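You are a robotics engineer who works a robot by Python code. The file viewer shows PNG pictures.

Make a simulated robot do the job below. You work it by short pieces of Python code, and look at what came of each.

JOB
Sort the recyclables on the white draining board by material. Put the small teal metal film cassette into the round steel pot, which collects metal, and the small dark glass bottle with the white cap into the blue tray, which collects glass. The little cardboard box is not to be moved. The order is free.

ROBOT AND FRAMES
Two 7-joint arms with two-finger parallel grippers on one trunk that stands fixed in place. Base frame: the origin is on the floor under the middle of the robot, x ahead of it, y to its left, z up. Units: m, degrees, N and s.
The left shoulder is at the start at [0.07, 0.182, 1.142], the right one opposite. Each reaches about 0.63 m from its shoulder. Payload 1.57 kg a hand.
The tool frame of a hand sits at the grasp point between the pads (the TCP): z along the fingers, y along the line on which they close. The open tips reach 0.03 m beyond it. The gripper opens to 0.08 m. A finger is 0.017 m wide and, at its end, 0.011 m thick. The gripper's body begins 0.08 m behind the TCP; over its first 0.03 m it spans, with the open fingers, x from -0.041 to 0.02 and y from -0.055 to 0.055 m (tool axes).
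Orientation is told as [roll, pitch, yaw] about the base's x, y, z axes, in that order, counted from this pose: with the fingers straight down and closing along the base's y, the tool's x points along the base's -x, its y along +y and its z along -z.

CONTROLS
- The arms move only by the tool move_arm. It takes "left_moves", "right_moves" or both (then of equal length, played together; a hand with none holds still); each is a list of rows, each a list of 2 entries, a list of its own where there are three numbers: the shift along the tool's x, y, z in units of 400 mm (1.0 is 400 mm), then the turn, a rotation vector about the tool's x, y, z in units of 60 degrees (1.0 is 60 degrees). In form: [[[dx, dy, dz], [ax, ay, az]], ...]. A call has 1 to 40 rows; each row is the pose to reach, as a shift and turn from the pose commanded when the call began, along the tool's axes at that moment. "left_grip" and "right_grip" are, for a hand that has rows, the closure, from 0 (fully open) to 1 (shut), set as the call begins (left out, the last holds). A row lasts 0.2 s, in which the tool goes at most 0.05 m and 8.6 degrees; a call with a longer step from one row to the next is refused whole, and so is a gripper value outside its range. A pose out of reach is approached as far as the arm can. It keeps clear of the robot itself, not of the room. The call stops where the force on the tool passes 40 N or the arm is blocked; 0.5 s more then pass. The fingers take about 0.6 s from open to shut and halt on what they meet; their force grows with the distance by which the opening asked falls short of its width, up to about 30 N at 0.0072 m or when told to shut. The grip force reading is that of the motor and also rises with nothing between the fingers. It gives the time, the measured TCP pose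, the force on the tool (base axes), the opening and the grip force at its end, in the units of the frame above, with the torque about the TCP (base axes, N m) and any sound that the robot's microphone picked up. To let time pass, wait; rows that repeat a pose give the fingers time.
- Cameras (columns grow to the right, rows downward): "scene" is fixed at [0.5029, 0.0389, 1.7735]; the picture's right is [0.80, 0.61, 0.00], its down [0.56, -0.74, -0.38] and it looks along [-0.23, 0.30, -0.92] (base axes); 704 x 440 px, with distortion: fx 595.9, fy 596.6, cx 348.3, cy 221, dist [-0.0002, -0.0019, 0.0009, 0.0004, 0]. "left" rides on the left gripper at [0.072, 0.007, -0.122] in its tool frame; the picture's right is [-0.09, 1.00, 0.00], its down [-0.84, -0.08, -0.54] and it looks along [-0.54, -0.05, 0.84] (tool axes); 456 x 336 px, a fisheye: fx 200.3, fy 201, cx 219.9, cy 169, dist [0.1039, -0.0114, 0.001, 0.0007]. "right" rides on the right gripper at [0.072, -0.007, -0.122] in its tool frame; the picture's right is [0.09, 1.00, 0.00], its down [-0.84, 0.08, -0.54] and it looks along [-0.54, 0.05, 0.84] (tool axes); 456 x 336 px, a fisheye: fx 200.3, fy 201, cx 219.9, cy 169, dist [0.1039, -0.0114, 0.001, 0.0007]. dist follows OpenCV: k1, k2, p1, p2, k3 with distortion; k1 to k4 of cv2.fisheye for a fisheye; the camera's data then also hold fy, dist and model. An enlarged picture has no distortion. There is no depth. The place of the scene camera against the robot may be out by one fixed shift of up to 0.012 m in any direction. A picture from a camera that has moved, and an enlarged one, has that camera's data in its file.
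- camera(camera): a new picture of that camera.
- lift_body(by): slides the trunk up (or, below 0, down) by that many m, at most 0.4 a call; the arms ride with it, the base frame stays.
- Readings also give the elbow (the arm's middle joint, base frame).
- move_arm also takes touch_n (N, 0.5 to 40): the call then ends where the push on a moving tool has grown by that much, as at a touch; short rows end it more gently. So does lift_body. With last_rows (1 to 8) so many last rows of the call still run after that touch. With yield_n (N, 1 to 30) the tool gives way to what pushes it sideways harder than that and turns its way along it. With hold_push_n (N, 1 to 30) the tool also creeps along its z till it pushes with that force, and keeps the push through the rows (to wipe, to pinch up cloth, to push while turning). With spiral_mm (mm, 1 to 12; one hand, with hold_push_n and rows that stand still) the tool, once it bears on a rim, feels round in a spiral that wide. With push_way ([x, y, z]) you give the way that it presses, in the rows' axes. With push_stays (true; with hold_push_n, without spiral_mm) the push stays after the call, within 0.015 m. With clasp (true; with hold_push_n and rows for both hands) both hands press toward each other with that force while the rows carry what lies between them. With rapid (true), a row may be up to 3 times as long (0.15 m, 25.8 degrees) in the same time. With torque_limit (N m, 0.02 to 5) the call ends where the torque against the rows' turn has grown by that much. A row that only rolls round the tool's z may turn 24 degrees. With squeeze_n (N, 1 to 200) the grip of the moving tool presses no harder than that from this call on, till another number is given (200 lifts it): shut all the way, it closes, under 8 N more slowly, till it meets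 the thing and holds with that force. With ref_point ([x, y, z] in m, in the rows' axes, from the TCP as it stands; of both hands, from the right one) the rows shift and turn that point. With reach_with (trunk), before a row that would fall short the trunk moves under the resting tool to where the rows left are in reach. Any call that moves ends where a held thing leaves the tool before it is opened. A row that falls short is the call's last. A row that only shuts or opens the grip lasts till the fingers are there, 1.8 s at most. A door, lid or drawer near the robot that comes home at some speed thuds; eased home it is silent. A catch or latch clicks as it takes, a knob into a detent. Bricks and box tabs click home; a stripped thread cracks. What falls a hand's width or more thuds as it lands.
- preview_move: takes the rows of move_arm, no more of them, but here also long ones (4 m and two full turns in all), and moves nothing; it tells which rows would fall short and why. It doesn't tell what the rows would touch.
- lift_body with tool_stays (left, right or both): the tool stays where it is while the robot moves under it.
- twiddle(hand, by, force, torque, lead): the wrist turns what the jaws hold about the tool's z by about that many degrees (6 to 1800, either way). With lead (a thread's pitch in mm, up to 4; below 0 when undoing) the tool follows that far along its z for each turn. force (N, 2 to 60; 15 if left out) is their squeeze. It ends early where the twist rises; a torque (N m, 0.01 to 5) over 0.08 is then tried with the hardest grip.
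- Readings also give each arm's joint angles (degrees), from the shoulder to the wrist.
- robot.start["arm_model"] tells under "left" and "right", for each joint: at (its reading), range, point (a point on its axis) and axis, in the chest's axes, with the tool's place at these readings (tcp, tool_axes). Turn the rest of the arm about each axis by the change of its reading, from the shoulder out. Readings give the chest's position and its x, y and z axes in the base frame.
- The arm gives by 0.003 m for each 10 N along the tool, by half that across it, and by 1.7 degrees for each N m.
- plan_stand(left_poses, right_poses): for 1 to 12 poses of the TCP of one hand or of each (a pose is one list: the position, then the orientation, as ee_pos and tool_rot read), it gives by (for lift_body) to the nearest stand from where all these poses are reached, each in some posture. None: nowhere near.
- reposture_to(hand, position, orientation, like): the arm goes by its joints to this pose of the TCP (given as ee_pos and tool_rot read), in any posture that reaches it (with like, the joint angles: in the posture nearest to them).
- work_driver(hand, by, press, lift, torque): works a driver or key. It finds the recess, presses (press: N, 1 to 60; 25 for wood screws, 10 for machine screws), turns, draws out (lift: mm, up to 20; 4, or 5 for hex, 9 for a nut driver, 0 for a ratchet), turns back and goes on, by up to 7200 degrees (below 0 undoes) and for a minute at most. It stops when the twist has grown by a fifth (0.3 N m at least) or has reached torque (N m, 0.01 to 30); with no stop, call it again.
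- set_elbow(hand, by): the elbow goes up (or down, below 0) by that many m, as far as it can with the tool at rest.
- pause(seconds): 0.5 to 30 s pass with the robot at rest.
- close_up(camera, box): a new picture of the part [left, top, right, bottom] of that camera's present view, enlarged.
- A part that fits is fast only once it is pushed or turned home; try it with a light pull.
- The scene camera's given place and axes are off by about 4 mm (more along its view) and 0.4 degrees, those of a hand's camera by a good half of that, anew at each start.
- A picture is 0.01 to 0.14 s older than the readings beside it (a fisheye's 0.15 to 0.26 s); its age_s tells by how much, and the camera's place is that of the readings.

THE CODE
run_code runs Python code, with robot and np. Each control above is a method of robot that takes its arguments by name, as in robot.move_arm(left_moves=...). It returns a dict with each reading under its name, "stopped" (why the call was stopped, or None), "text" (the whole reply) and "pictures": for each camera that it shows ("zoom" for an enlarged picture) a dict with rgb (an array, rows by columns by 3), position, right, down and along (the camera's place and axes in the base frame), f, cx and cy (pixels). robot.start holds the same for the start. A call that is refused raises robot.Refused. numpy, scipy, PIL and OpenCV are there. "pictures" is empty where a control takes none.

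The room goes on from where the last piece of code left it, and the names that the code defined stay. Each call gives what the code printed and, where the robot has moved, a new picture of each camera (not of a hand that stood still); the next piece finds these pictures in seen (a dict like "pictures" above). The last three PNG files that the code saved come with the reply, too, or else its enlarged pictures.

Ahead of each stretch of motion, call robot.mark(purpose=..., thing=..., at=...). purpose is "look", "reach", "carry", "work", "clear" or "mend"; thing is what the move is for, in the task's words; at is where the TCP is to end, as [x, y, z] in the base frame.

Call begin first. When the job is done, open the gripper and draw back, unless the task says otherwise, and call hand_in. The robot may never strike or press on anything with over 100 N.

Request:
begin()

```text
The code runs in /workdir/runs/start0.
t: 0.0
left_ee_pos: [0.268, 0.3886, 1.1374]
left_tool_rot: [-0.2, 0.1, 0.1]
left_wrist_force: [-0.2, -0.1, 0.5]
left_ft_torque: [-0.01, -0.02, -0.01]
left_finger_gap: 0.0799
left_gripper_force: 0.1
left_joint angles: [3.6, 120.5, 17.1, 80.2, 119.0, -113.2, 0.1]
left_elbow: [0.0832, 0.3664, 1.2594]
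right_ee_pos: [0.3265, 0.0444, 1.1032]
right_tool_rot: [0.1, 0.1, 0.0]
right_wrist_force: [-0.9, 0.7, -0.1]
right_ft_torque: [0.01, -0.04, -0.01]
right_finger_gap: 0.08
right_gripper_force: 0.0
right_joint angles: [119.5, -5.7, -82.6, 64.2, -64.6, 105.5, -104.7]
right_elbow: [0.2556, -0.1348, 1.2487]
trunk travel left (down, up): [-0.779, 0.161]
chest position: [0.0008, 0.0027, 1.1418]
chest axes: [[1.0, 0.0002, -0.002], [-0.0002, 1.0, -0.0022], [0.002, 0.0022, 1.0]]
at 0 s; pictures: scene, right, left
```

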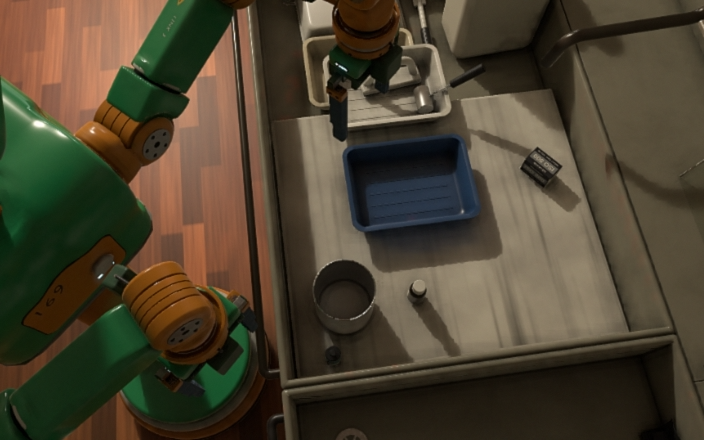

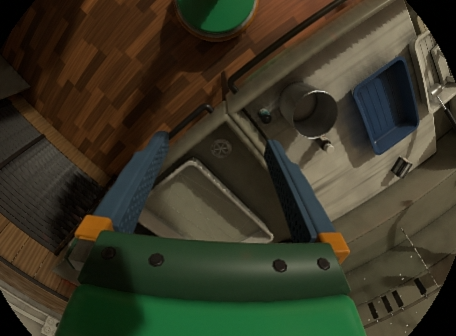

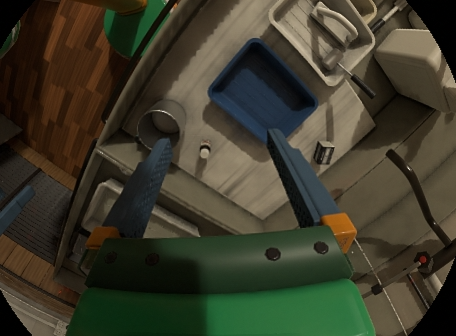

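```python
import json
print(robot.start.keys())
for k,p in robot.start['pictures'].items():
    print(k,{a:(b if a!='rgb' else b.shape) for a,b in p.items()})
print(robot.start['arm_model'])
from PIL import Image
z1=robot.close_up(camera='scene',box=[290,240,450,380])
z2=robot.close_up(camera='right',box=[240,70,350,170])
z3=robot.close_up(camera='left',box=[120,80,240,180])
for i,z in enumerate([z1,z2,z3]):
    p=z['pictures']['zoom']
    print({a:(b if a!='rgb' else b.shape) for a,b in p.items()})
    Image.fromarray(p['rgb']).save(f'z{i}.png')
```

```text
dict_keys(['stopped', 'text', 't', 'left_ee_pos', 'left_tool_rot', 'left_wrist_force', 'left_ft_torque', 'left_finger_gap', 'left_gripper_force', 'left_joint angles', 'left_elbow', 'right_ee_pos', 'right_tool_rot', 'right_wrist_force', 'right_ft_torque', 'right_finger_gap', 'right_gripper_force', 'right_joint angles', 'right_elbow', 'trunk travel left (down, up)', 'chest position', 'chest axes', 'pictures', 'arm_model'])
scene {'position': array([0.5029, 0.0389, 1.7735]), 'right': array([0.7954, 0.6061, 0.    ]), 'down': array([ 0.5605, -0.7356, -0.3805]), 'along': array([-0.2306,  0.3026, -0.9248]), 'f': 595.9, 'cx': 348.3, 'cy': 221.0, 'fy': 596.6, 'dist': array([-0.0002, -0.0019,  0.0009,  0.0004,  0.    ]), 'model': 'radial', 'age_s': 0.039, 'rgb': (440, 704, 3)}
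right {'position': array([0.2538, 0.0383, 1.2244]), 'right': array([-0.0925,  0.9957,  0.0015]), 'down': array([0.837 , 0.0769, 0.5418]), 'along': array([ 0.5394,  0.0513, -0.8405]), 'f': 200.3, 'cx': 219.9, 'cy': 169.0, 'fy': 201.0, 'dist': array([ 0.1039, -0.0114,  0.001 ,  0.0007]), 'model': 'fisheye', 'age_s': 0.196, 'rgb': (336, 456, 3)}
left {'position': array([0.1937, 0.3957, 1.2595]), 'right': array([ 0.0919,  0.9958, -0.0012]), 'down': array([ 0.8373, -0.0767,  0.5412]), 'along': array([ 0.5388, -0.0508, -0.8409]), 'f': 200.3, 'cx': 219.9, 'cy': 169.0, 'fy': 201.0, 'dist': array([ 0.1039, -0.0114,  0.001 ,  0.0007]), 'model': 'fisheye', 'age_s': 0.22, 'rgb': (336, 456, 3)}
{'left': {'at': [3.65, 120.49, 17.07, 80.24, 118.96, -113.17, 0.09], 'range': [[-66.0, 170.0], [-23.0, 147.0], [-147.0, 147.0], [2.0, 144.0], [-164.0, 164.0], [-115.0, 115.0], [-172.0, 172.0]], 'point': [[0.0677, 0.1273, 0.0002], [0.0677, 0.1795, 0.0003], [0.0656, 0.2359, 0.0336], [0.0814, 0.3641, 0.1184], [0.1364, 0.3836, 0.154], [0.2622, 0.3834, 0.2083], [0.2624, 0.3836, 0.1533]], 'axis': [[0.0, -1.0, -0.0022], [0.9978, -0.0001, 0.0656], [0.0333, -0.8606, -0.5082], [0.3469, 0.4868, -0.8016], [-0.9181, 0.0015, -0.3964], [-0.0002, -1.0, -0.0033], [-0.0032, -0.0033, 1.0]], 'slides': [False, False, False, False, False, False, False], 'tcp': [0.2629, 0.3841, -0.0017], 'tool_axes': [[-1.0, -0.0013, -0.0032], [-0.0013, 1.0, 0.0033], [0.0032, 0.0033, -1.0]]}, 'right': {'at': [119.5, -5.66, -82.63, 64.17, -64.62, 105.51, -104.69], 'range': [[-66.0, 170.0], [-23.0, 147.0], [-147.0, 147.0], [2.0, 144.0], [-164.0, 164.0], [-115.0, 115.0], [-172.0, 172.0]], 'point': [[0.0677, -0.1323, -0.0003], [0.0677, -0.1845, -0.0005], [0.1244, -0.1781, 0.0318], [0.2534, -0.1411, 0.1084], [0.2879, -0.0887, 0.1353], [0.3213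, 0.0389, 0.1728], [0.3215, 0.0392, 0.1178]], 'axis': [[0.0, -1.0, -0.0022], [0.4941, 0.0019, -0.8694], [0.8652, 0.0976, 0.4919], [-0.479, -0.1295, 0.8682], [0.2433, 0.9307, 0.2731], [-0.9673, 0.2535, -0.0021], [0.0036, 0.0052, -1.0]], 'slides': [False, False, False, False, False, False, False], 'tcp': [0.3221, 0.04, -0.0372], 'tool_axes': [[-1.0, 0.0, -0.0036], [0.0, 1.0, 0.0052], [0.0036, 0.0052, -1.0]]}}
{'position': array([0.5029, 0.0389, 1.7735]), 'right': array([0.7954, 0.6061, 0.    ]), 'down': array([ 0.5605, -0.7356, -0.3805]), 'along': array([-0.2306,  0.3026, -0.9248]), 'f': 1883.0, 'cx': 283.3, 'cy': -60.0, 'age_s': 0.039, 'rgb': (442, 704, 3)}
{'position': array([0.2538, 0.0383, 1.2244]), 'right': array([-0.0925,  0.9957,  0.0015]), 'down': array([0.837 , 0.0769, 0.5418]), 'along': array([ 0.5394,  0.0513, -0.8405]), 'f': 678.4, 'cx': -68.5, 'cy': 424.9, 'age_s': 0.196, 'rgb': (456, 456, 3)}
{'position': array([0.1937, 0.3957, 1.2595]), 'right': array([ 0.0919,  0.9958, -0.0012]), 'down': array([ 0.8373, -0.0767,  0.5412]), 'along': array([ 0.5388, -0.0508, -0.8409]), 'f': 688.0, 'cx': 383.3, 'cy': 378.0, 'age_s': 0.22, 'rgb': (456, 456, 3)}
at 0 s; pictures: z0.png, z1.png, z2.png
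```

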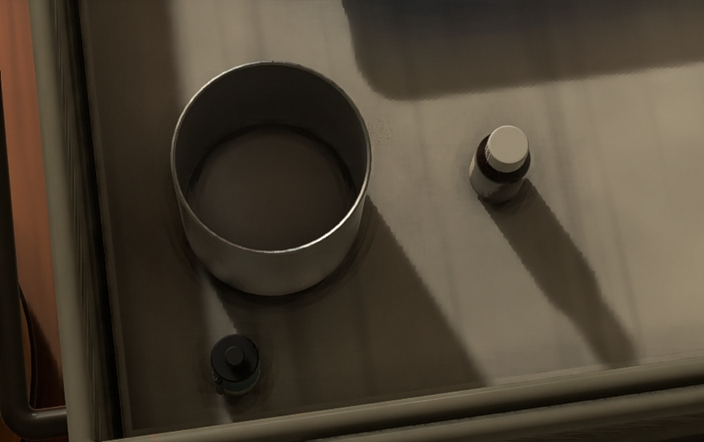

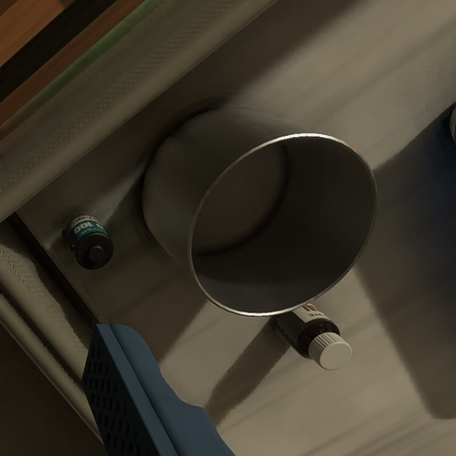

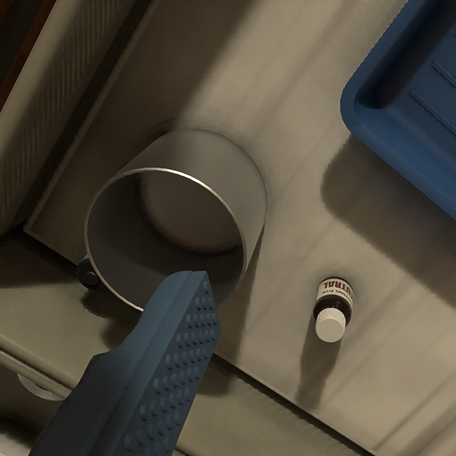

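```python
import cv2
Z={}
def zoom(cam,box,name,gamma=0.6,up=1):
    p=robot.close_up(camera=cam,box=box)['pictures']['zoom']
    Z[name]=p
    im=(255*(p['rgb']/255.)**gamma).astype(np.uint8)
    if up!=1: im=cv2.resize(im,None,fx=up,fy=up,interpolation=cv2.INTER_CUBIC)
    Image.fromarray(im).save(name+'.png')
    print(name,p['f'],p['cx'],p['cy'],p['rgb'].shape)
    return p
def ray(p,u,v):
    if p.get('model')=='fisheye':
        K=np.array([[p['f'],0,p['cx']],[0,p['fy'],p['cy']],[0,0,1]])
        x,y=cv2.fisheye.undistortPoints(np.array([[[u,v]]],float),K,np.array(p['dist'],float))[0,0]
    elif p.get('model')=='radial':
        K=np.array([[p['f'],0,p['cx']],[0,p['fy'],p['cy']],[0,0,1]])
        x,y=cv2.undistortPoints(np.array([[[u,v]]],float),K,np.array(p['dist'],float))[0,0]
    else:
        x,y=(u-p['cx'])/p['f'],(v-p['cy'])/p['f']
    d=x*np.array(p['right'])+y*np.array(p['down'])+np.array(p['along'])
    return np.array(p['position']),d/np.linalg.norm(d)
def tri(obs):
    A=np.zeros((3,3));b=np.zeros(3)
    rs=[ray(*o) for o in obs]
    for o,d in rs:
        M=np.eye(3)-np.outer(d,d);A+=M;b+=M@o
    X=np.linalg.solve(A,b)
    return X,[round(float(np.linalg.norm(np.cross(X-o,d))),4) for o,d in rs]
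def onz(p,u,v,z):
    o,d=ray(p,u,v);return o+d*(z-o[2])/d[2]
def proj(p,X):
    X=np.array(X)-p['position']
    x,y,z=X@p['right'],X@p['down'],X@p['along']
    if p.get('model')=='fisheye':
        r=np.hypot(x,y);th=np.arctan2(r,z);k=p['dist']
        td=th*(1+k[0]*th**2+k[1]*th**4+k[2]*th**6+k[3]*th**8)
        return np.array([p['cx']+p['f']*td*x/r,p['cy']+p['fy']*td*y/r])
    return np.array([p['cx']+p['f']*x/z,p['cy']+p.get('fy',p['f'])*y/z])
np.set_printoptions(precision=4,suppress=True)
Z['s0']=z1['pictures']['zoom'];Z['r0']=z2['pictures']['zoom'];Z['l0']=z3['pictures']['zoom']
print('cap',tri([(Z['s0'],508,144),(Z['r0'],335,355),(Z['l0'],330,329)]))
print('cass',tri([(Z['s0'],234,354),(Z['r0'],97,256)]))
zoom('scene',[275,315,395,395],'s1')
zoom('right',[240,90,295,145],'r1',up=2)
zoom('right',[300,120,350,170],'r2',up=2)
```

```text
cap (array([0.4323, 0.3315, 0.8149]), [0.0038, 0.0044, 0.0022])
cass (array([0.3821, 0.1554, 0.8169]), [0.0022, 0.0022])
s1 3295.7 425.6 -519.0 (442, 704, 3)
r1 1508.7 -152.2 637.1 (456, 456, 3)
r2 1433.3 -595.5 421.2 (456, 456, 3)
at 0 s; pictures: s1.png, r1.png, r2.png
```

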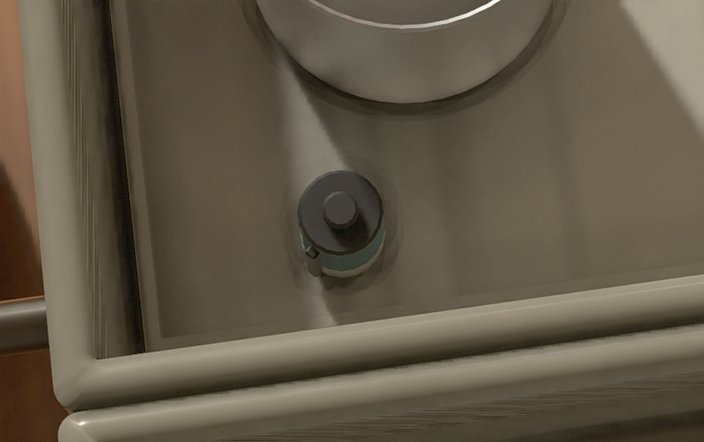

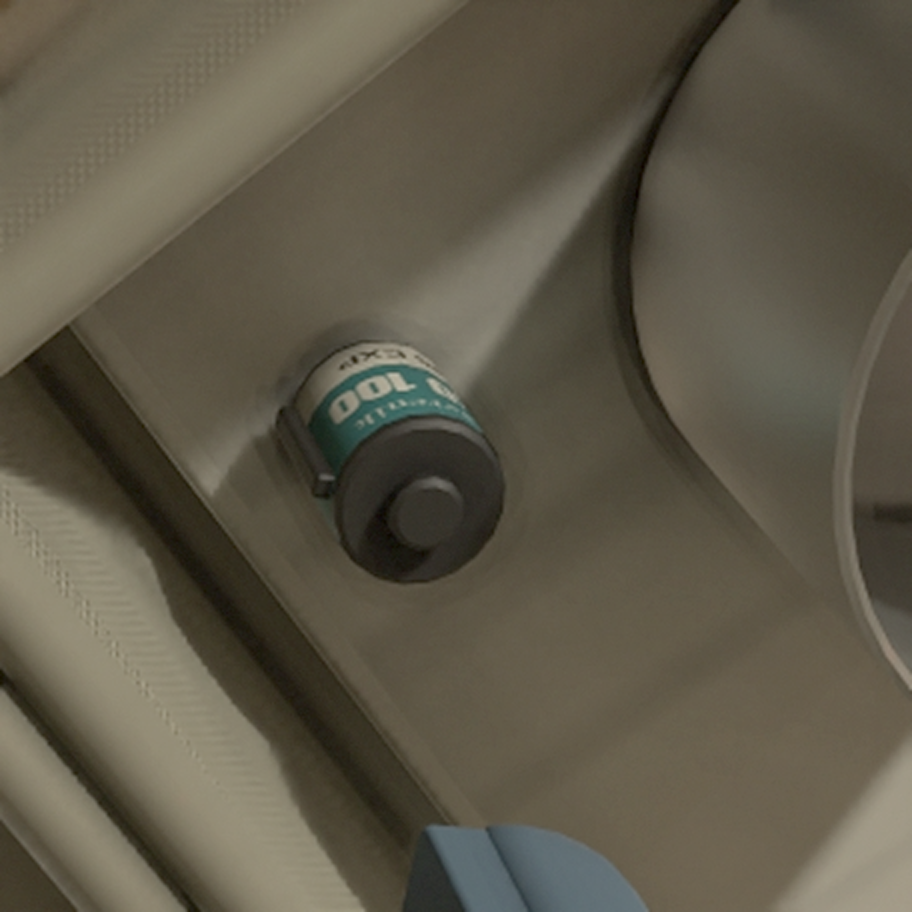

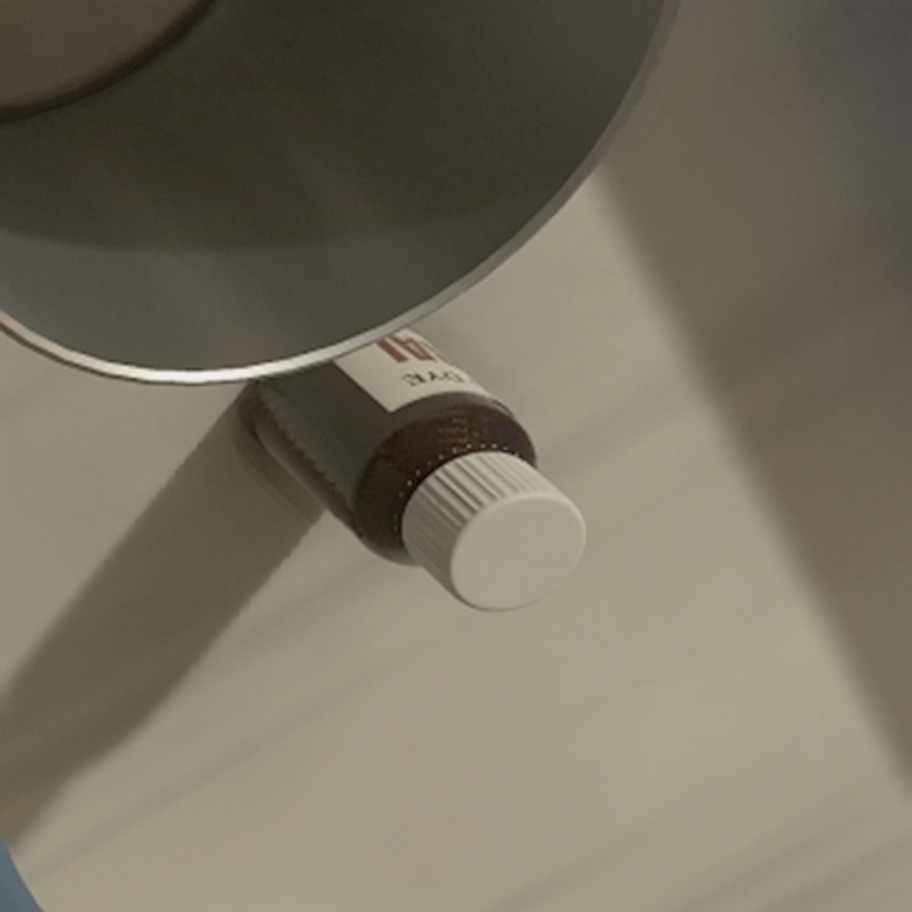

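```python
zoom('left',[180,130,230,180],'l1',up=2)
zoom('left',[125,95,195,165],'l2',up=2)
zoom('scene',[260,90,680,400],'s2',up=2)
```

```text
l1 1701.1 357.1 348.6 (456, 456, 3)
l2 1160.4 600.8 472.9 (456, 456, 3)
s2 849.6 191.3 186.8 (442, 704, 3)
at 0 s; pictures: l1.png, l2.png, s2.png
```

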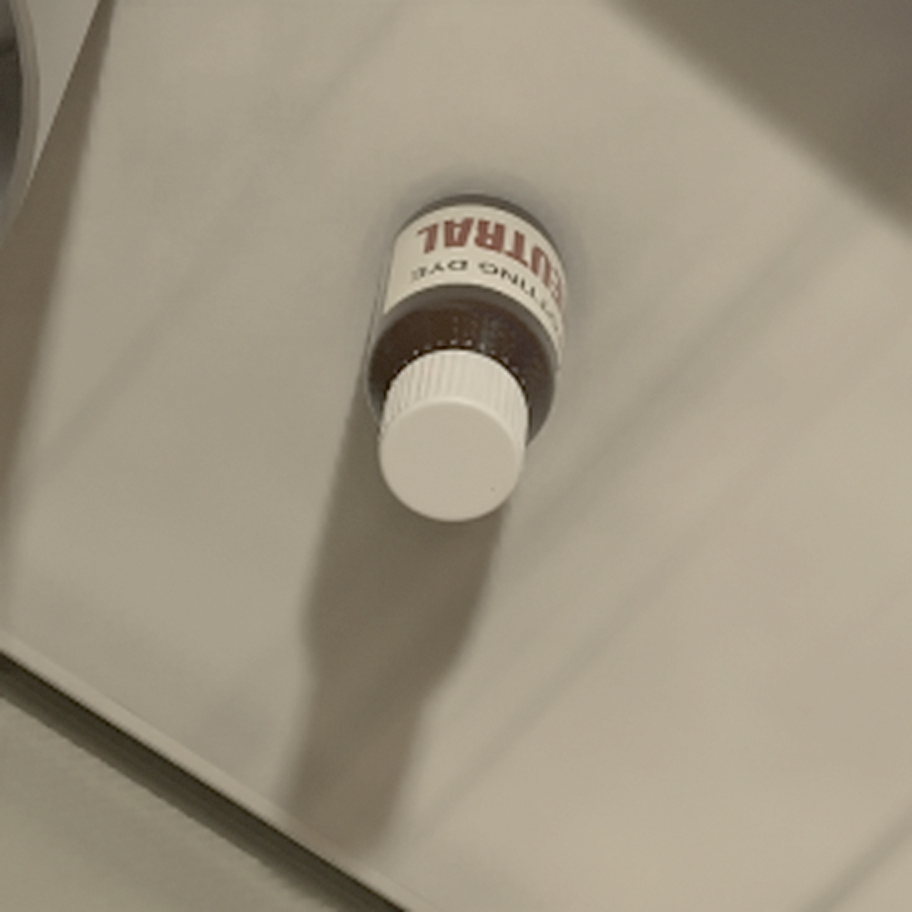

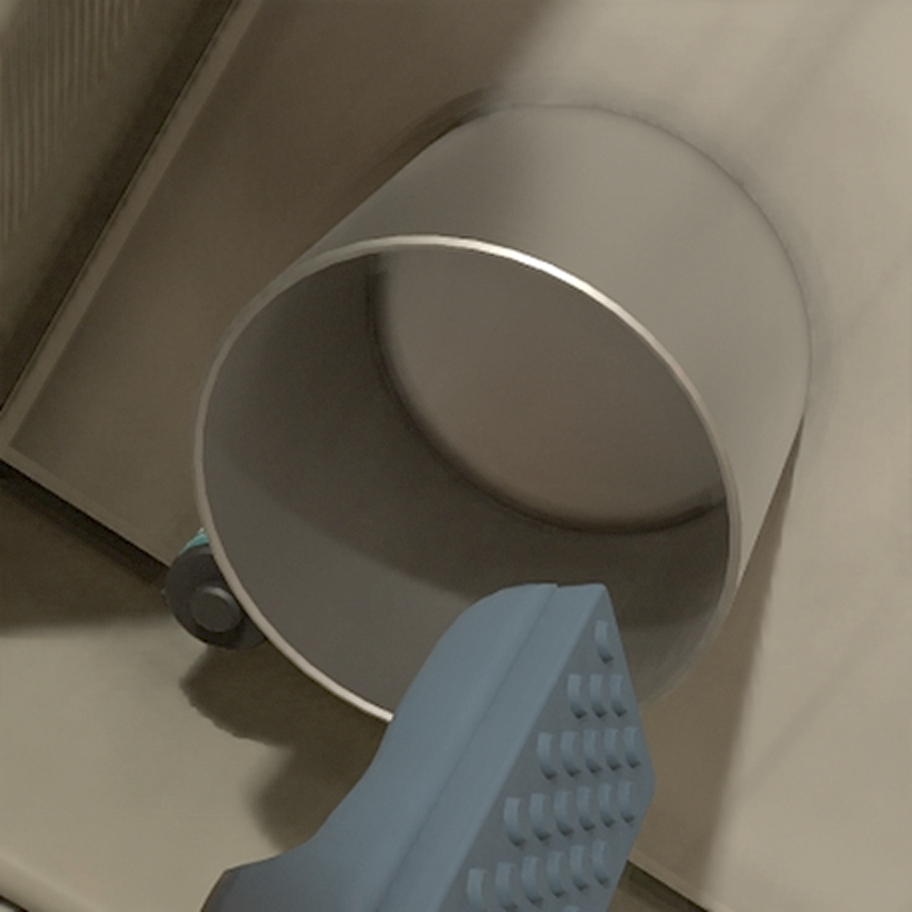

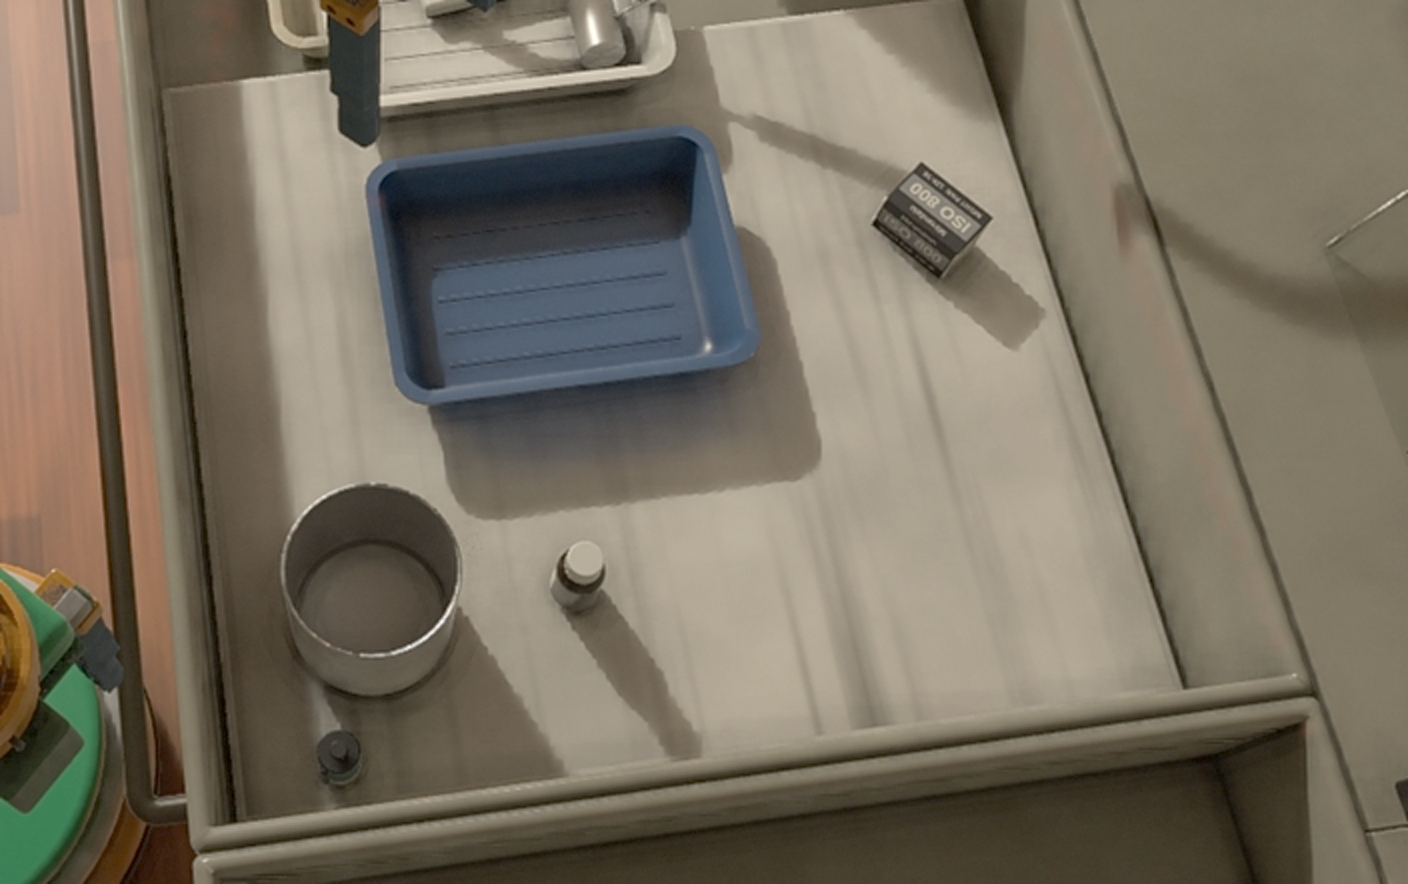

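```python
def h(u,v): return ((u+.5)/2-.5,(v+.5)/2-.5)
cap=[(Z['l1'],*h(451,460)),(Z['r2'],*h(518,551)),(Z['s0'],508,144)]
cas=[(Z['l2'],*h(212,609)),(Z['r1'],*h(424,513)),(Z['s1'],340,210)]
for n,o in (('cap',cap),('cas',cas)):
    print(n,tri(o[:2]),tri(o))
    X=tri(o[:2])[0]; print(' scene at that z', onz(*o[2],X[2]))
from scipy.optimize import least_squares
def fitcirc(obs,x0,fixz=None):
    def f(x):
        z=x[2] if fixz is None else fixz
        return [np.linalg.norm(onz(p,u,v,z)[:2]-x[:2])-x[3] for p,u,v in obs]
    r=least_squares(f,x0);return r.x,np.abs(r.fun).max()
rimL=[(Z['l2'],*h(*q)) for q in [(199,450),(230,335),(300,272),(430,241),(560,272),(660,350),(720,450),(736,540),(240,590),(320,678),(385,716),(207,520)]]
rimR=[(Z['r0'],*q) for q in [(305,135),(376,200),(190,255),(260,313),(345,270),(220,180),(350,150),(210,295)]]
rimS=[(Z['s0'],*q) for q in [(272,63),(173,158),(371,158),(272,251),(203,90),(342,90),(341,224),(202,224)]]
print('rim',fitcirc(rimL+rimR,[.35,.23,.85,.05]))
x,_=fitcirc(rimL+rimR,[.35,.23,.85,.05])
print('rim scene',fitcirc(rimS,[.35,.23,.85,.05],x[2]))
baseL=[(Z['l2'],*h(*q)) for q in [(470,120),(560,103),(650,120),(740,185),(795,275),(811,360)]]
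baseR=[(Z['r1'],*h(*q)) for q in [(735,5),(680,80),(645,160),(632,260),(645,370),(680,440)]]
for z in [.76,.765,.77,.775,.78]:
    print(z,[np.round([np.linalg.norm(onz(p,u,v,z)[:2]-x[:2]) for p,u,v in o],4) for o in (baseL,baseR)])
```

```text
cap (array([0.4374, 0.333 , 0.8097]), [0.0013, 0.0013]) (array([0.4324, 0.3314, 0.816 ]), [0.0024, 0.0043, 0.0038])
 scene at that z [0.4281 0.3335 0.8097]
cas (array([0.388 , 0.1588, 0.7908]), [0.0015, 0.0015]) (array([0.3838, 0.1592, 0.7972]), [0.0026, 0.0042, 0.004])
 scene at that z [0.3789 0.1598 0.7908]
rim (array([0.348 , 0.243 , 0.8484, 0.0498]), np.float64(0.0019182670908586344))
rim scene (array([0.3392, 0.2442, 0.85  , 0.0497]), np.float64(0.0005030074323614936))
0.76 [array([0.053 , 0.0543, 0.0554, 0.0545, 0.0527, 0.0512]), array([0.0543, 0.0548, 0.0548, 0.0537, 0.0533, 0.0526])]
0.765 [array([0.0537, 0.0556, 0.057 , 0.0561, 0.0541, 0.052 ]), array([0.0562, 0.0567, 0.0565, 0.0552, 0.0542, 0.053 ])]
0.77 [array([0.0545, 0.0568, 0.0585, 0.0577, 0.0555, 0.053 ]), array([0.058 , 0.0585, 0.0582, 0.0566, 0.0551, 0.0535])]
0.775 [array([0.0553, 0.0581, 0.0601, 0.0594, 0.0569, 0.054 ]), array([0.0598, 0.0603, 0.0599, 0.0581, 0.0562, 0.0541])]
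0.78 [array([0.0562, 0.0594, 0.0616, 0.061 , 0.0583, 0.055 ]), array([0.0617, 0.0621, 0.0617, 0.0596, 0.0573, 0.0547])]
at 0 s; pictures: none, as the robot has not moved
```

```python
for z in [.735,.74,.745,.75,.755]:
    print(z,[np.round([np.linalg.norm(onz(p,u,v,z)[:2]-x[:2]) for p,u,v in o],4) for o in (baseL,baseR)])
# board corner near the cassette
print('corner',tri([(Z['l2'],*h(9,447)),(Z['r1'],*h(75,325))]))
zoom('right',[340,40,440,170],'r3',up=2)
zoom('left',[200,30,345,175],'l3',up=2)
zoom('right',[190,60,330,200],'r4',up=2)
```

```text
0.735 [array([0.0504, 0.0485, 0.0478, 0.0465, 0.0463, 0.0476]), array([0.0452, 0.0458, 0.0466, 0.0473, 0.05  , 0.0521])]
0.74 [array([0.0508, 0.0496, 0.0493, 0.0481, 0.0475, 0.0482]), array([0.047 , 0.0476, 0.0482, 0.0485, 0.0505, 0.052 ])]
0.745 [array([0.0512, 0.0507, 0.0508, 0.0497, 0.0488, 0.0489]), array([0.0488, 0.0494, 0.0498, 0.0497, 0.0511, 0.052 ])]
0.75 [array([0.0517, 0.0519, 0.0524, 0.0513, 0.0501, 0.0496]), array([0.0507, 0.0512, 0.0515, 0.051 , 0.0517, 0.0521])]
0.755 [array([0.0523, 0.0531, 0.0539, 0.0529, 0.0514, 0.0503]), array([0.0525, 0.053 , 0.0532, 0.0524, 0.0525, 0.0523])]
corner (array([0.367 , 0.1077, 0.756 ]), [0.009, 0.009])
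r3 212.0 1.3 454.3 (456, 456, 3)
l3 501.0 57.5 439.3 (456, 456, 3)
r4 567.9 91.5 360.1 (456, 456, 3)
at 0 s; pictures: r3.png, l3.png, r4.png
```

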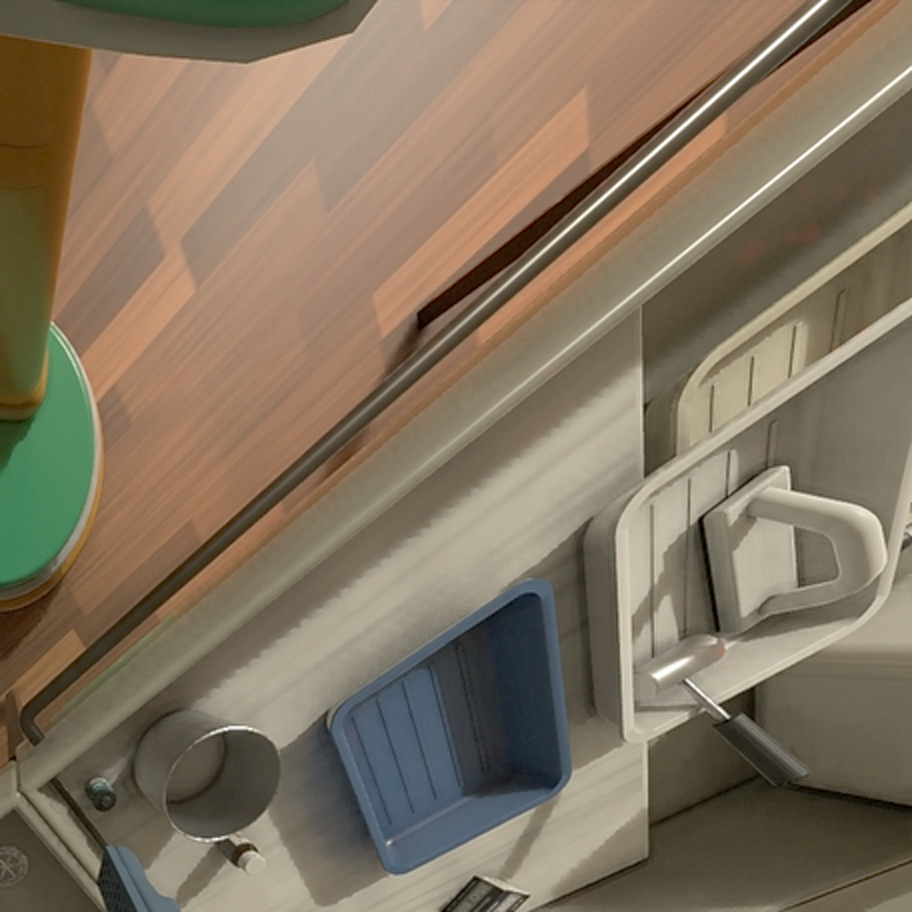

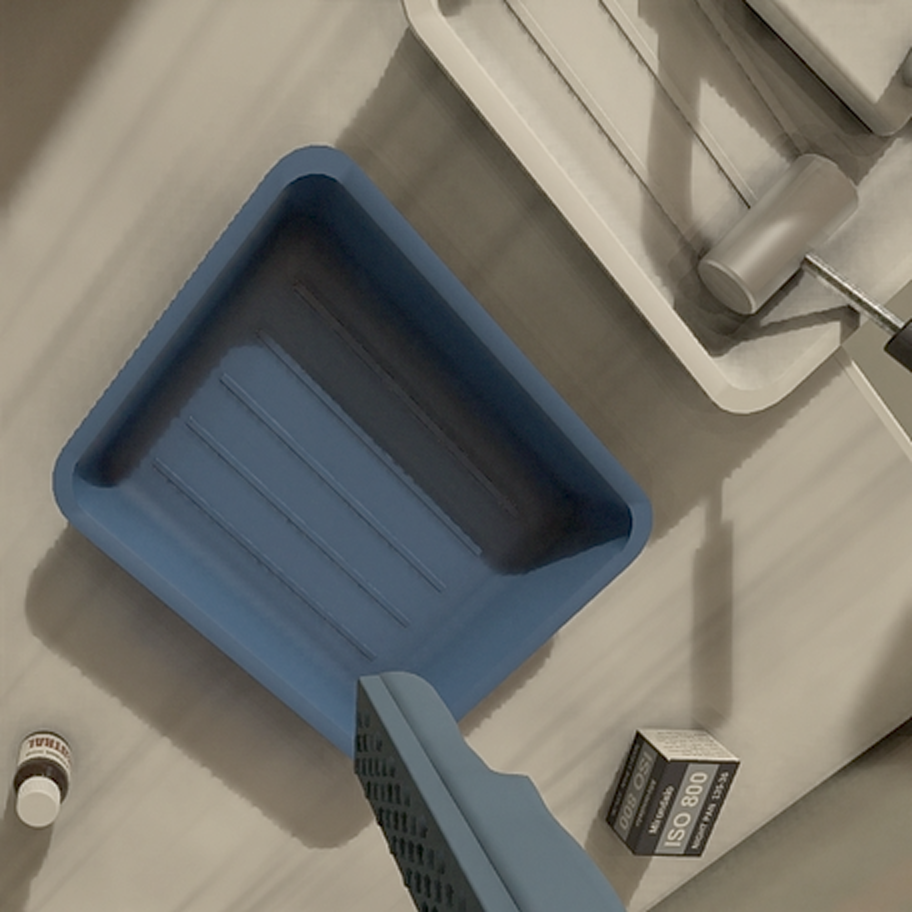

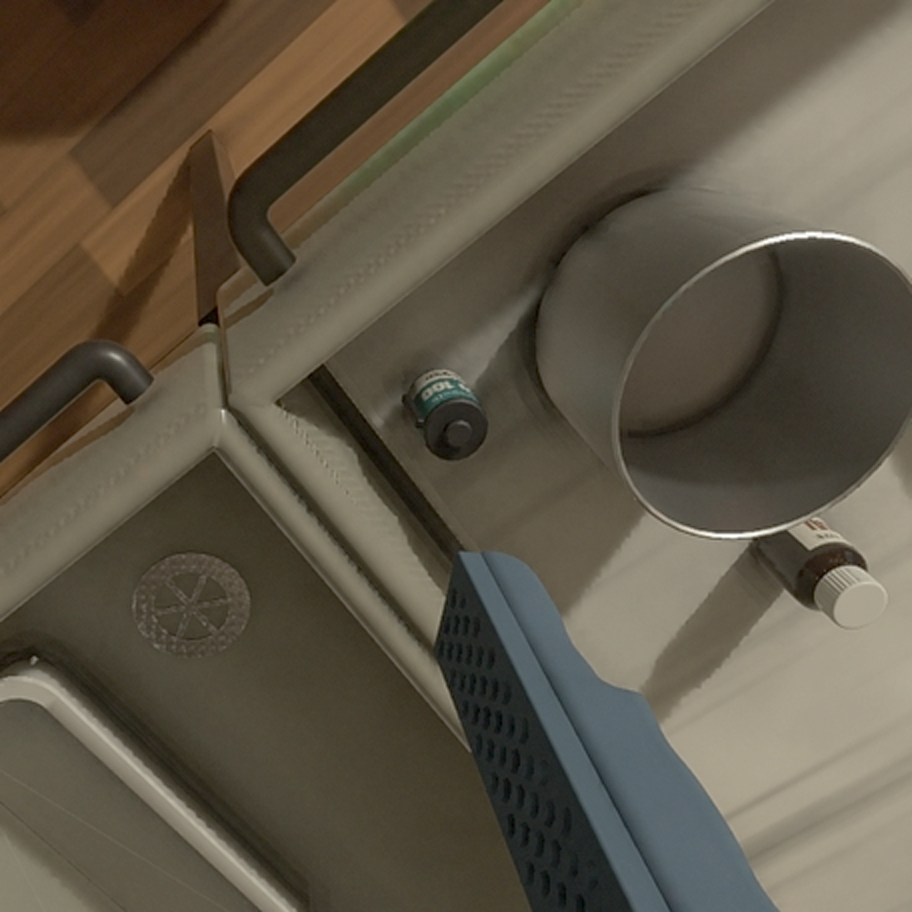

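```python
sh=np.array([0.009,-0.001,0])
def S(name):
    p=dict(Z[name]);p['position']=p['position']+sh;return p
print('inner corner',tri([(Z['r4'],*h(275,402)),(S('s1'),97,357)]))
print('outer corner',tri([(Z['r4'],*h(226,410)),(S('s1'),72,408)]))
for z in (.85,):
  for q in [(97,357),(400,315),(700,275),(72,408),(700,318),(70,0),(22,0)]:
    print(q,onz(S('s1'),*q,z))
# tray ribs ends
pairs=[((155,459),(451,367)),((190,417),(447,333)),((222,377),(439,300)),((374,657),(680,337)),((405,625),(674,305)),((443,591),(666,273))]
for a,b in pairs: print('rib',tri([(Z['l3'],*h(*a)),(S('s2'),*h(*b))]))
pairs=[((312,147),(372,167),(543,579)),((650,515),(705,131),(569,780)),((53,485),(410,398),(329,720))]
for a,b,c in pairs: print('tray corner',tri([(Z['l3'],*h(*a)),(S('s2'),*h(*b)),(Z['r3'],*h(*c))]))
print('bottle base', [onz(Z['l1'],*h(*q),0.746) for q in [(475,194),(400,225),(545,228)]])
print('cap dia',np.linalg.norm(onz(Z['l1'],*h(380,455),.81)-onz(Z['l1'],*h(523,463),.81)))
print('body dia',np.linalg.norm(onz(Z['l1'],*h(367,375),.785)-onz(Z['l1'],*h(558,390),.785)))
print('cas dia',np.linalg.norm(onz(S('s1'),298,212,.785)-onz(S('s1'),384,212,.785)))
print('cas lip',onz(S('s1'),311,252,.782),onz(Z['r1'],*h(322,487),.782),onz(S('s1'),341,212,.785))
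print('cas base',[onz(Z['r1'],*h(*q),0.746) for q in [(375,340),(310,370),(430,358),(283,412)]])
```

```text
inner corner (array([0.3666, 0.08  , 0.8475]), [0.0, 0.0])
outer corner (array([0.3702, 0.0646, 0.8494]), [0.0007, 0.0007])
(97, 357) [0.367  0.0799 0.85  ]
(400, 315) [0.426 0.139 0.85 ]
(700, 275) [0.4852 0.1977 0.85  ]
(72, 408) [0.3702 0.0653 0.85  ]
(700, 318) [0.492  0.1882 0.85  ]
(70, 0) [0.2979 0.1517 0.85  ]
(22, 0) [0.2871 0.1434 0.85  ]
rib (array([0.2868, 0.4061, 0.7419]), [0.0005, 0.0005])
rib (array([0.27  , 0.4241, 0.7415]), [0.0008, 0.0008])
rib (array([0.2532, 0.4388, 0.7468]), [0.0, 0.0])
rib (array([0.3954, 0.5149, 0.7446]), [0.0003, 0.0003])
rib (array([0.3793, 0.5307, 0.7456]), [0.0004, 0.0004])
rib (array([0.3623, 0.5479, 0.7462]), [0.0006, 0.0006])
tray corner (array([0.1732, 0.4716, 0.7915]), [0.0003, 0.0013, 0.0016])
tray corner (array([0.3262, 0.6324, 0.7822]), [0.0032, 0.0035, 0.0028])
tray corner (array([0.2889, 0.3586, 0.7822]), [0.0029, 0.0013, 0.0037])
bottle base [array([0.4214, 0.3346, 0.746 ]), array([0.4258, 0.3216, 0.746 ]), array([0.4285, 0.3453, 0.746 ])]
cap dia 0.021487691054633103
body dia 0.029911628083080413
cas dia 0.02555969764387493
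cas lip [0.3876 0.1449 0.782 ] [0.3898 0.1455 0.782 ] [0.3878 0.1592 0.785 ]
cas base [array([0.3769, 0.1577, 0.746 ]), array([0.3824, 0.1484, 0.746 ]), array([0.3788, 0.1669, 0.746 ]), array([0.3894, 0.1455, 0.746 ])]
at 0 s; pictures: none, as the robot has not moved
```

```python
from scipy.spatial.transform import Rotation as Rot, Slerp
R0=np.diag([-1.,1,-1])
def RM(rpy): return Rot.from_euler('xyz',rpy,degrees=True).as_matrix()@R0
last=robot.start
def rows_for(poses,hand='left',st=None):
    st=st or last
    p0=np.array(st[hand+'_ee_pos']);Rc=RM(st[hand+'_tool_rot'])
    out=[]
    for p,rpy in poses:
        d=Rc.T@(np.array(p)-p0)/0.4
        rv=Rot.from_matrix(Rc.T@RM(rpy)).as_rotvec(degrees=True)/60
        out.append([d.tolist(),rv.tolist()])
    return out
CAS=np.array([0.388,0.159]);POT=np.array([0.348,0.243]);BOT=np.array([0.437,0.333]);TRAY=np.array([0.315,0.485])
for yaw in (-50,):
    poses=[[*CAS,0.92,0,0,yaw],[*CAS,0.792,0,0,yaw],[*POT,0.92,0,0,yaw],[*POT,0.795,0,0,yaw],[*BOT,0.90,0,0,yaw],[*BOT,0.785,0,0,yaw],[*TRAY,0.87,0,0,yaw],[*TRAY,0.787,0,0,yaw]]
    print(robot.plan_stand(left_poses=poses)['text'])
    print(robot.preview_move(left_moves=rows_for([(p[:3],p[3:]) for p in poses]))['text'])
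```

```text
by: None
left hand would fall short: row 2, 3, 4, 5, 6, 7, 8 (row 2: joint 1, 2 at its end (1 is at the shoulder); short by 0.118 m and 0.0 degrees; another posture of the arm reaches the last pose; with reach_with the robot looks for a place from which the rows are in reach)
at 0 s; pictures: scene
```

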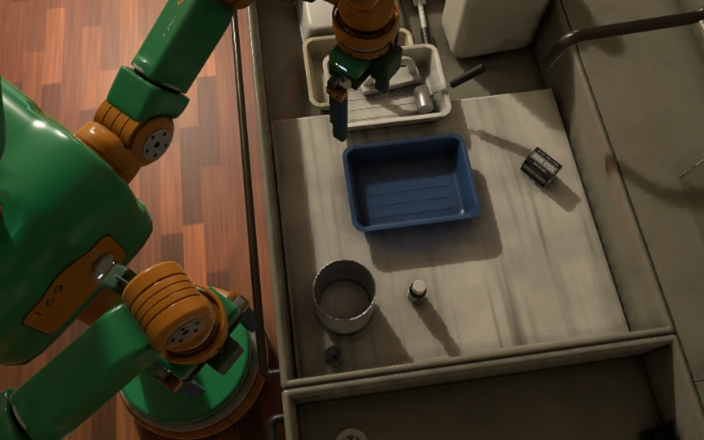

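```python
AM=robot.start['arm_model']
CH=np.array(robot.start['chest position']);CA=np.array(robot.start['chest axes']).T
def fk(hand,q,dz=0,pts=False):
    m=AM[hand];T=np.eye(4);P=[]
    for i in range(7):
        ax=np.array(m['axis'][i]);ax=ax/np.linalg.norm(ax);pt=np.array(m['point'][i])
        P.append(T[:3,:3]@pt+T[:3,3])
        Ri=Rot.from_rotvec(ax*np.radians(q[i]-m['at'][i])).as_matrix()
        Ti=np.eye(4);Ti[:3,:3]=Ri;Ti[:3,3]=pt-Ri@pt
        T=T@Ti
    p=T[:3,:3]@np.array(m['tcp'])+T[:3,3];R=T[:3,:3]@np.array(m['tool_axes']).T
    o=CH+[0,0,dz]
    if pts: return [o+CA@a for a in P]
    return o+CA@p,CA@R
print(fk('left',AM['left']['at']))
def ik(hand,p,rpy,q0,dz=0,w=1e-4):
    rg=np.array(AM[hand]['range']);Rt=RM(rpy);q0=np.clip(q0,rg[:,0]+1.01,rg[:,1]-1.01)
    def f(q):
        a,R=fk(hand,q,dz)
        return np.r_[(a-p)*10,Rot.from_matrix(R@Rt.T).as_rotvec(),w*(q-q0)]
    r=least_squares(f,q0,bounds=(rg[:,0]+1,rg[:,1]-1))
    return r.x,np.linalg.norm(r.fun[:3])/10,np.degrees(np.linalg.norm(r.fun[3:6]))
for p in poses:
    print(p,robot.plan_stand(left_poses=[p])['text'])
rng=np.random.default_rng(0)
for dz in (0,-0.1,-0.2):
  for z in (0.792,0.92):
    sol=[]
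    for k in range(12):
        rg=np.array(AM['left']['range']);q0=rng.uniform(rg[:,0],rg[:,1])
        q,e,er=ik('left',np.array([*CAS,z]),[0,0,-50],q0,dz)
        if e<1e-3 and er<.5: sol.append(np.round(q))
    print(dz,z);print(np.array(sol))
```

```text
(array([0.2636, 0.3868, 1.1387]), array([[-1.    , -0.0015,  0.0012],
       [-0.0015,  1.    ,  0.0011],
       [-0.0012,  0.0011, -1.    ]]))
[np.float64(0.388), np.float64(0.159), 0.92, 0, 0, -50] by: 0.0
[np.float64(0.388), np.float64(0.159), 0.792, 0, 0, -50] by: -0.1
[np.float64(0.348), np.float64(0.243), 0.92, 0, 0, -50] by: 0.0
[np.float64(0.348), np.float64(0.243), 0.795, 0, 0, -50] by: 0.0
[np.float64(0.437), np.float64(0.333), 0.9, 0, 0, -50] by: 0.0
[np.float64(0.437), np.float64(0.333), 0.785, 0, 0, -50] by: -0.1
[np.float64(0.315), np.float64(0.485), 0.87, 0, 0, -50] by: 0.0
[np.float64(0.315), np.float64(0.485), 0.787, 0, 0, -50] by: -0.1
0 0.792
[[  30.    9.  -18.   81. -163.  107.  146.]
 [  30.   10.  -20.   81.   19. -106.  -32.]
 [  35.   19.  -33.   81.   33. -102.  -23.]
 [  49.   31.  -61.   81. -125.   89.  171.]]
0 0.92
[[  60.   32.  -48.   94.   64. -114.   -3.]
 [  60.   32.  -48.   94.   64. -114.   -3.]
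 [ 123.   24. -146.   93.  -54.   54.  171.]
 [  60.   32.  -48.   94.   64. -114.   -3.]]
-0.1 0.792
[[  91.   39. -101.   93.   90.  -79.    3.]]
-0.1 0.92
[[  97.   38.  -78.   89.   96. -107.    2.]
 [ 127.   33. -122.   88.  121.  -82.   -6.]]
-0.2 0.792
[[ 131.   28. -136.   91.  -53.   70.  171.]
 [  81.   35.  -61.   91.   82. -114.    2.]
 [ -57.  146.   57.   91.  117.  -77.   -4.]
 [  81.   35.  -61.   91.   82. -114.    2.]]
-0.2 0.92
[[ 127.   29. -102.   69.  -62.  107.  171.]
 [ 144.   20. -136.   69.  -38.   93.  159.]
 [ 119.   29.  -88.   69.  109. -114.   -6.]]
at 0 s; pictures: scene
```

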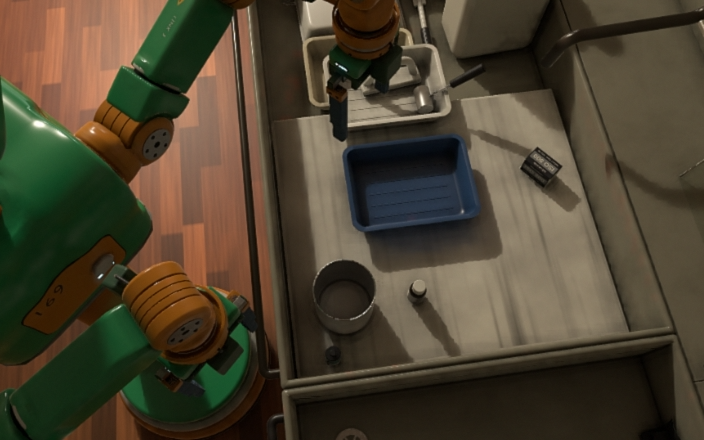

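```python
def pv(poses,**k):
    return robot.preview_move(left_moves=rows_for([(p[:3],p[3:]) for p in poses]),**k)['text']
print(pv([[*CAS,0.92,0,0,-50],[*CAS,0.792,0,0,-50]]))
for via in ([0.268,0.389,0.93],[0.26,0.36,0.90],[0.23,0.33,0.92],[0.25,0.30,0.91],[0.30,0.33,0.92]):
    print(via,pv([[*via,0,0,-25],[*CAS,0.91,0,0,-50],[*CAS,0.792,0,0,-50]]))
for z in (0.80,0.82,0.85,0.88):
    print(z,robot.plan_stand(left_poses=[[*CAS,z,0,0,-50]])['text'])
```

```text
left hand would fall short: row 2 (row 2: joint 1, 2 at its end (1 is at the shoulder); short by 0.118 m and 0.0 degrees; another posture of the arm reaches the last pose; with reach_with the robot looks for a place from which the rows are in reach)
[0.268, 0.389, 0.93] every row is in reach
[0.26, 0.36, 0.9] every row is in reach
[0.23, 0.33, 0.92] every row is in reach
[0.25, 0.3, 0.91] every row is in reach
[0.3, 0.33, 0.92] left hand would fall short: row 3 (row 3: joint 1, 2 at its end (1 is at the shoulder); short by 0.118 m and 0.0 degrees; another posture of the arm reaches the last pose; with reach_with the robot looks for a place from which the rows are in reach)
0.8 by: -0.1
0.82 by: 0.0
0.85 by: 0.0
0.88 by: 0.0
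at 0 s; pictures: scene
```

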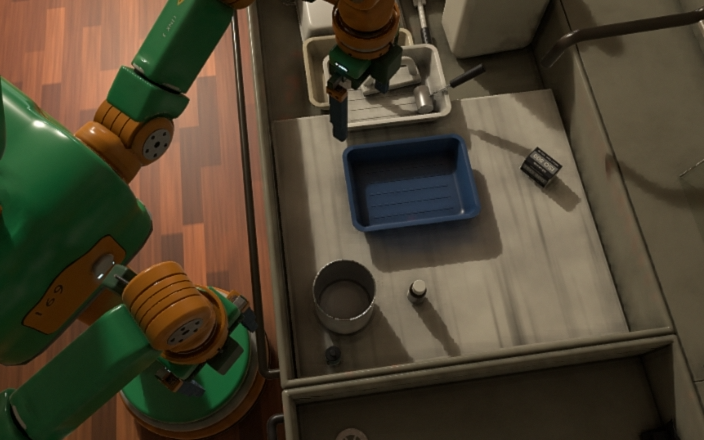

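```python
from math import comb
def bez(P,n=200):
    P=np.array(P,float);k=len(P)-1;t=np.linspace(0,1,n)[:,None]
    return sum(comb(k,i)*t**i*(1-t)**(k-i)*P[i] for i in range(k+1))
def resample(C,step=0.035,ease=True,n=None):
    s=np.r_[0,np.cumsum(np.linalg.norm(np.diff(C[:,:3],axis=0),axis=1))]
    n=n or max(2,int(np.ceil(s[-1]/step)))
    u=np.linspace(0,1,n+1)[1:]
    if ease: u=0.6*u+0.4*(3*u**2-2*u**3)
    return np.array([[np.interp(a*s[-1],s,C[:,j]) for j in range(C.shape[1])] for a in u])
def topose(A): return [(a[:3],a[3:]) for a in A]
YAW=-52
st0=[*robot.start['left_ee_pos'],0,0,0]
for c1,c2 in (([0.25,0.36,0.93],[0.24,0.31,0.90]),([0.24,0.35,0.95],[0.24,0.30,0.90]),([0.22,0.35,0.92],[0.24,0.30,0.90]),([0.26,0.36,0.92],[0.26,0.30,0.91])):
    A=resample(bez([st0,[*c1,0,0,-18],[*c2,0,0,-36],[*CAS,0.91,0,0,YAW]]),0.03)
    rest=[[*CAS,0.79,0,0,YAW],[*CAS,0.915,0,0,YAW],[*POT,0.915,0,0,YAW],[*POT,0.793,0,0,YAW],[*POT,0.90,0,0,YAW],[*BOT,0.90,0,0,YAW],[*BOT,0.785,0,0,YAW],[*BOT,0.87,0,0,YAW],[*TRAY,0.87,0,0,YAW],[*TRAY,0.787,0,0,YAW]]
    print(c1,c2,len(A),pv(list(A)+rest))
    print('  min z',A[:,2].min())
```

```text
[0.25, 0.36, 0.93] [0.24, 0.31, 0.9] 15 every row is in reach
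  min z 0.9083627996918395
[0.24, 0.35, 0.95] [0.24, 0.3, 0.9] 14 every row is in reach
  min z 0.9087930989537103
[0.22, 0.35, 0.92] [0.24, 0.3, 0.9] 15 every row is in reach
  min z 0.9079836978292785
[0.26, 0.36, 0.92] [0.26, 0.3, 0.91] 14 every row is in reach
  min z 0.91
at 0 s; pictures: scene
```

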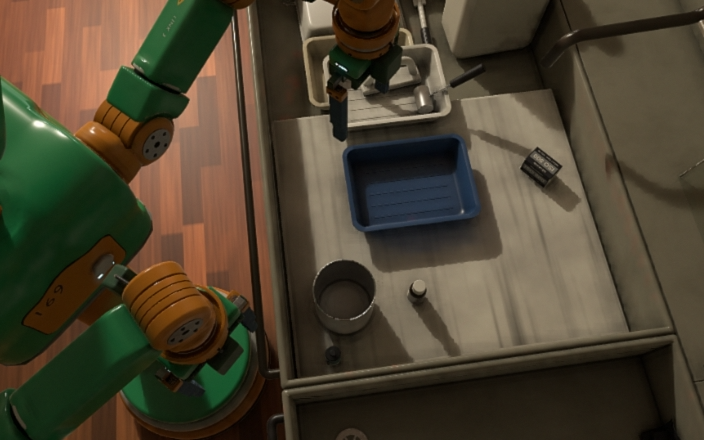

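```python
def go(A,**k):
    global last
    r=robot.move_arm(left_moves=rows_for(topose(np.array(A,float))),**k)
    last=r;print(r['text']);return r
A=resample(bez([st0,[0.25,0.36,0.93,0,0,-18],[0.24,0.31,0.905,0,0,-36],[*CAS,0.91,0,0,YAW]]),0.03)
robot.mark(purpose='reach',thing='teal metal film cassette',at=[*CAS,0.79])
r=go(A,left_grip=0.35)
```

```text
t: 4.1
left_ee_pos: [0.3862, 0.1595, 0.9095]
left_tool_rot: [0.2, -0.1, -52.0]
left_wrist_force: [0.7, -0.6, 0.7]
left_ft_torque: [-0.03, -0.02, -0.01]
left_finger_gap: 0.0518
left_gripper_force: 0.1
left_joint angles: [67.6, 38.1, -63.8, 96.3, 73.0, -103.1, 0.1]
left_elbow: [0.2432, 0.3003, 1.0799]
right_ee_pos: [0.3264, 0.0444, 1.1031]
right_tool_rot: [0.0, 0.2, 0.0]
right_wrist_force: [0.0, -0.7, 0.3]
right_ft_torque: [0.0, -0.01, 0.03]
right_finger_gap: 0.08
right_gripper_force: 0.1
right_joint angles: [119.6, -6.0, -82.6, 64.1, -64.5, 105.5, -104.5]
right_elbow: [0.2538, -0.1373, 1.2521]
left joints allow a turn about the tool's z of: [170.0, -170.0]
trunk travel left (down, up): [-0.779, 0.161]
chest position: [0.003, 0.002, 1.1409]
chest axes: [[1.0, 0.0, -0.0029], [0.0, 1.0, -0.0012], [0.0029, 0.0012, 1.0]]
at 4 s; pictures: scene, left
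```

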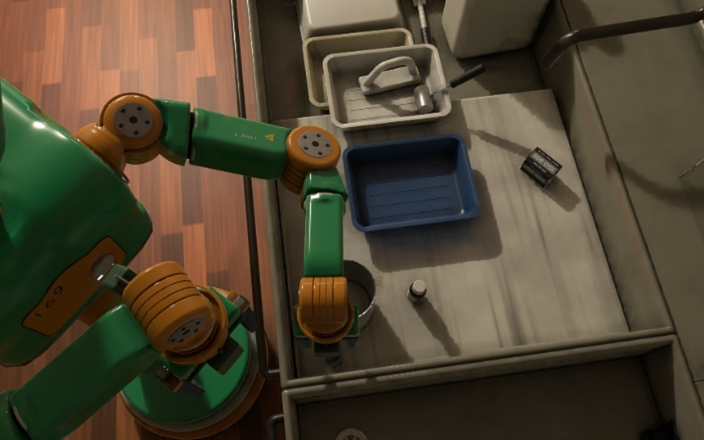

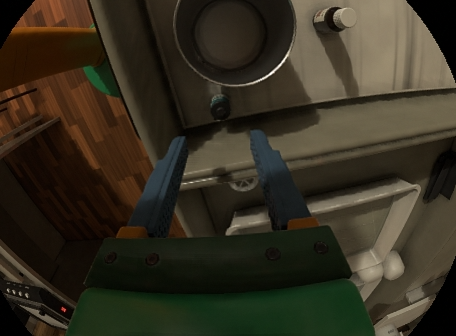

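```python
zoom('left',[190,78,250,138],'a1',up=2)
zoom('left',[140,60,300,220],'a2',up=2)
zoom('left',[160,0,370,110],'a3',up=2)
```

```text
a1 1412.4 227.4 674.7 (456, 456, 3)
a2 509.2 227.5 314.5 (456, 456, 3)
a3 311.0 115.1 466.1 (456, 456, 3)
at 4 s; pictures: a1.png, a2.png, a3.png
```

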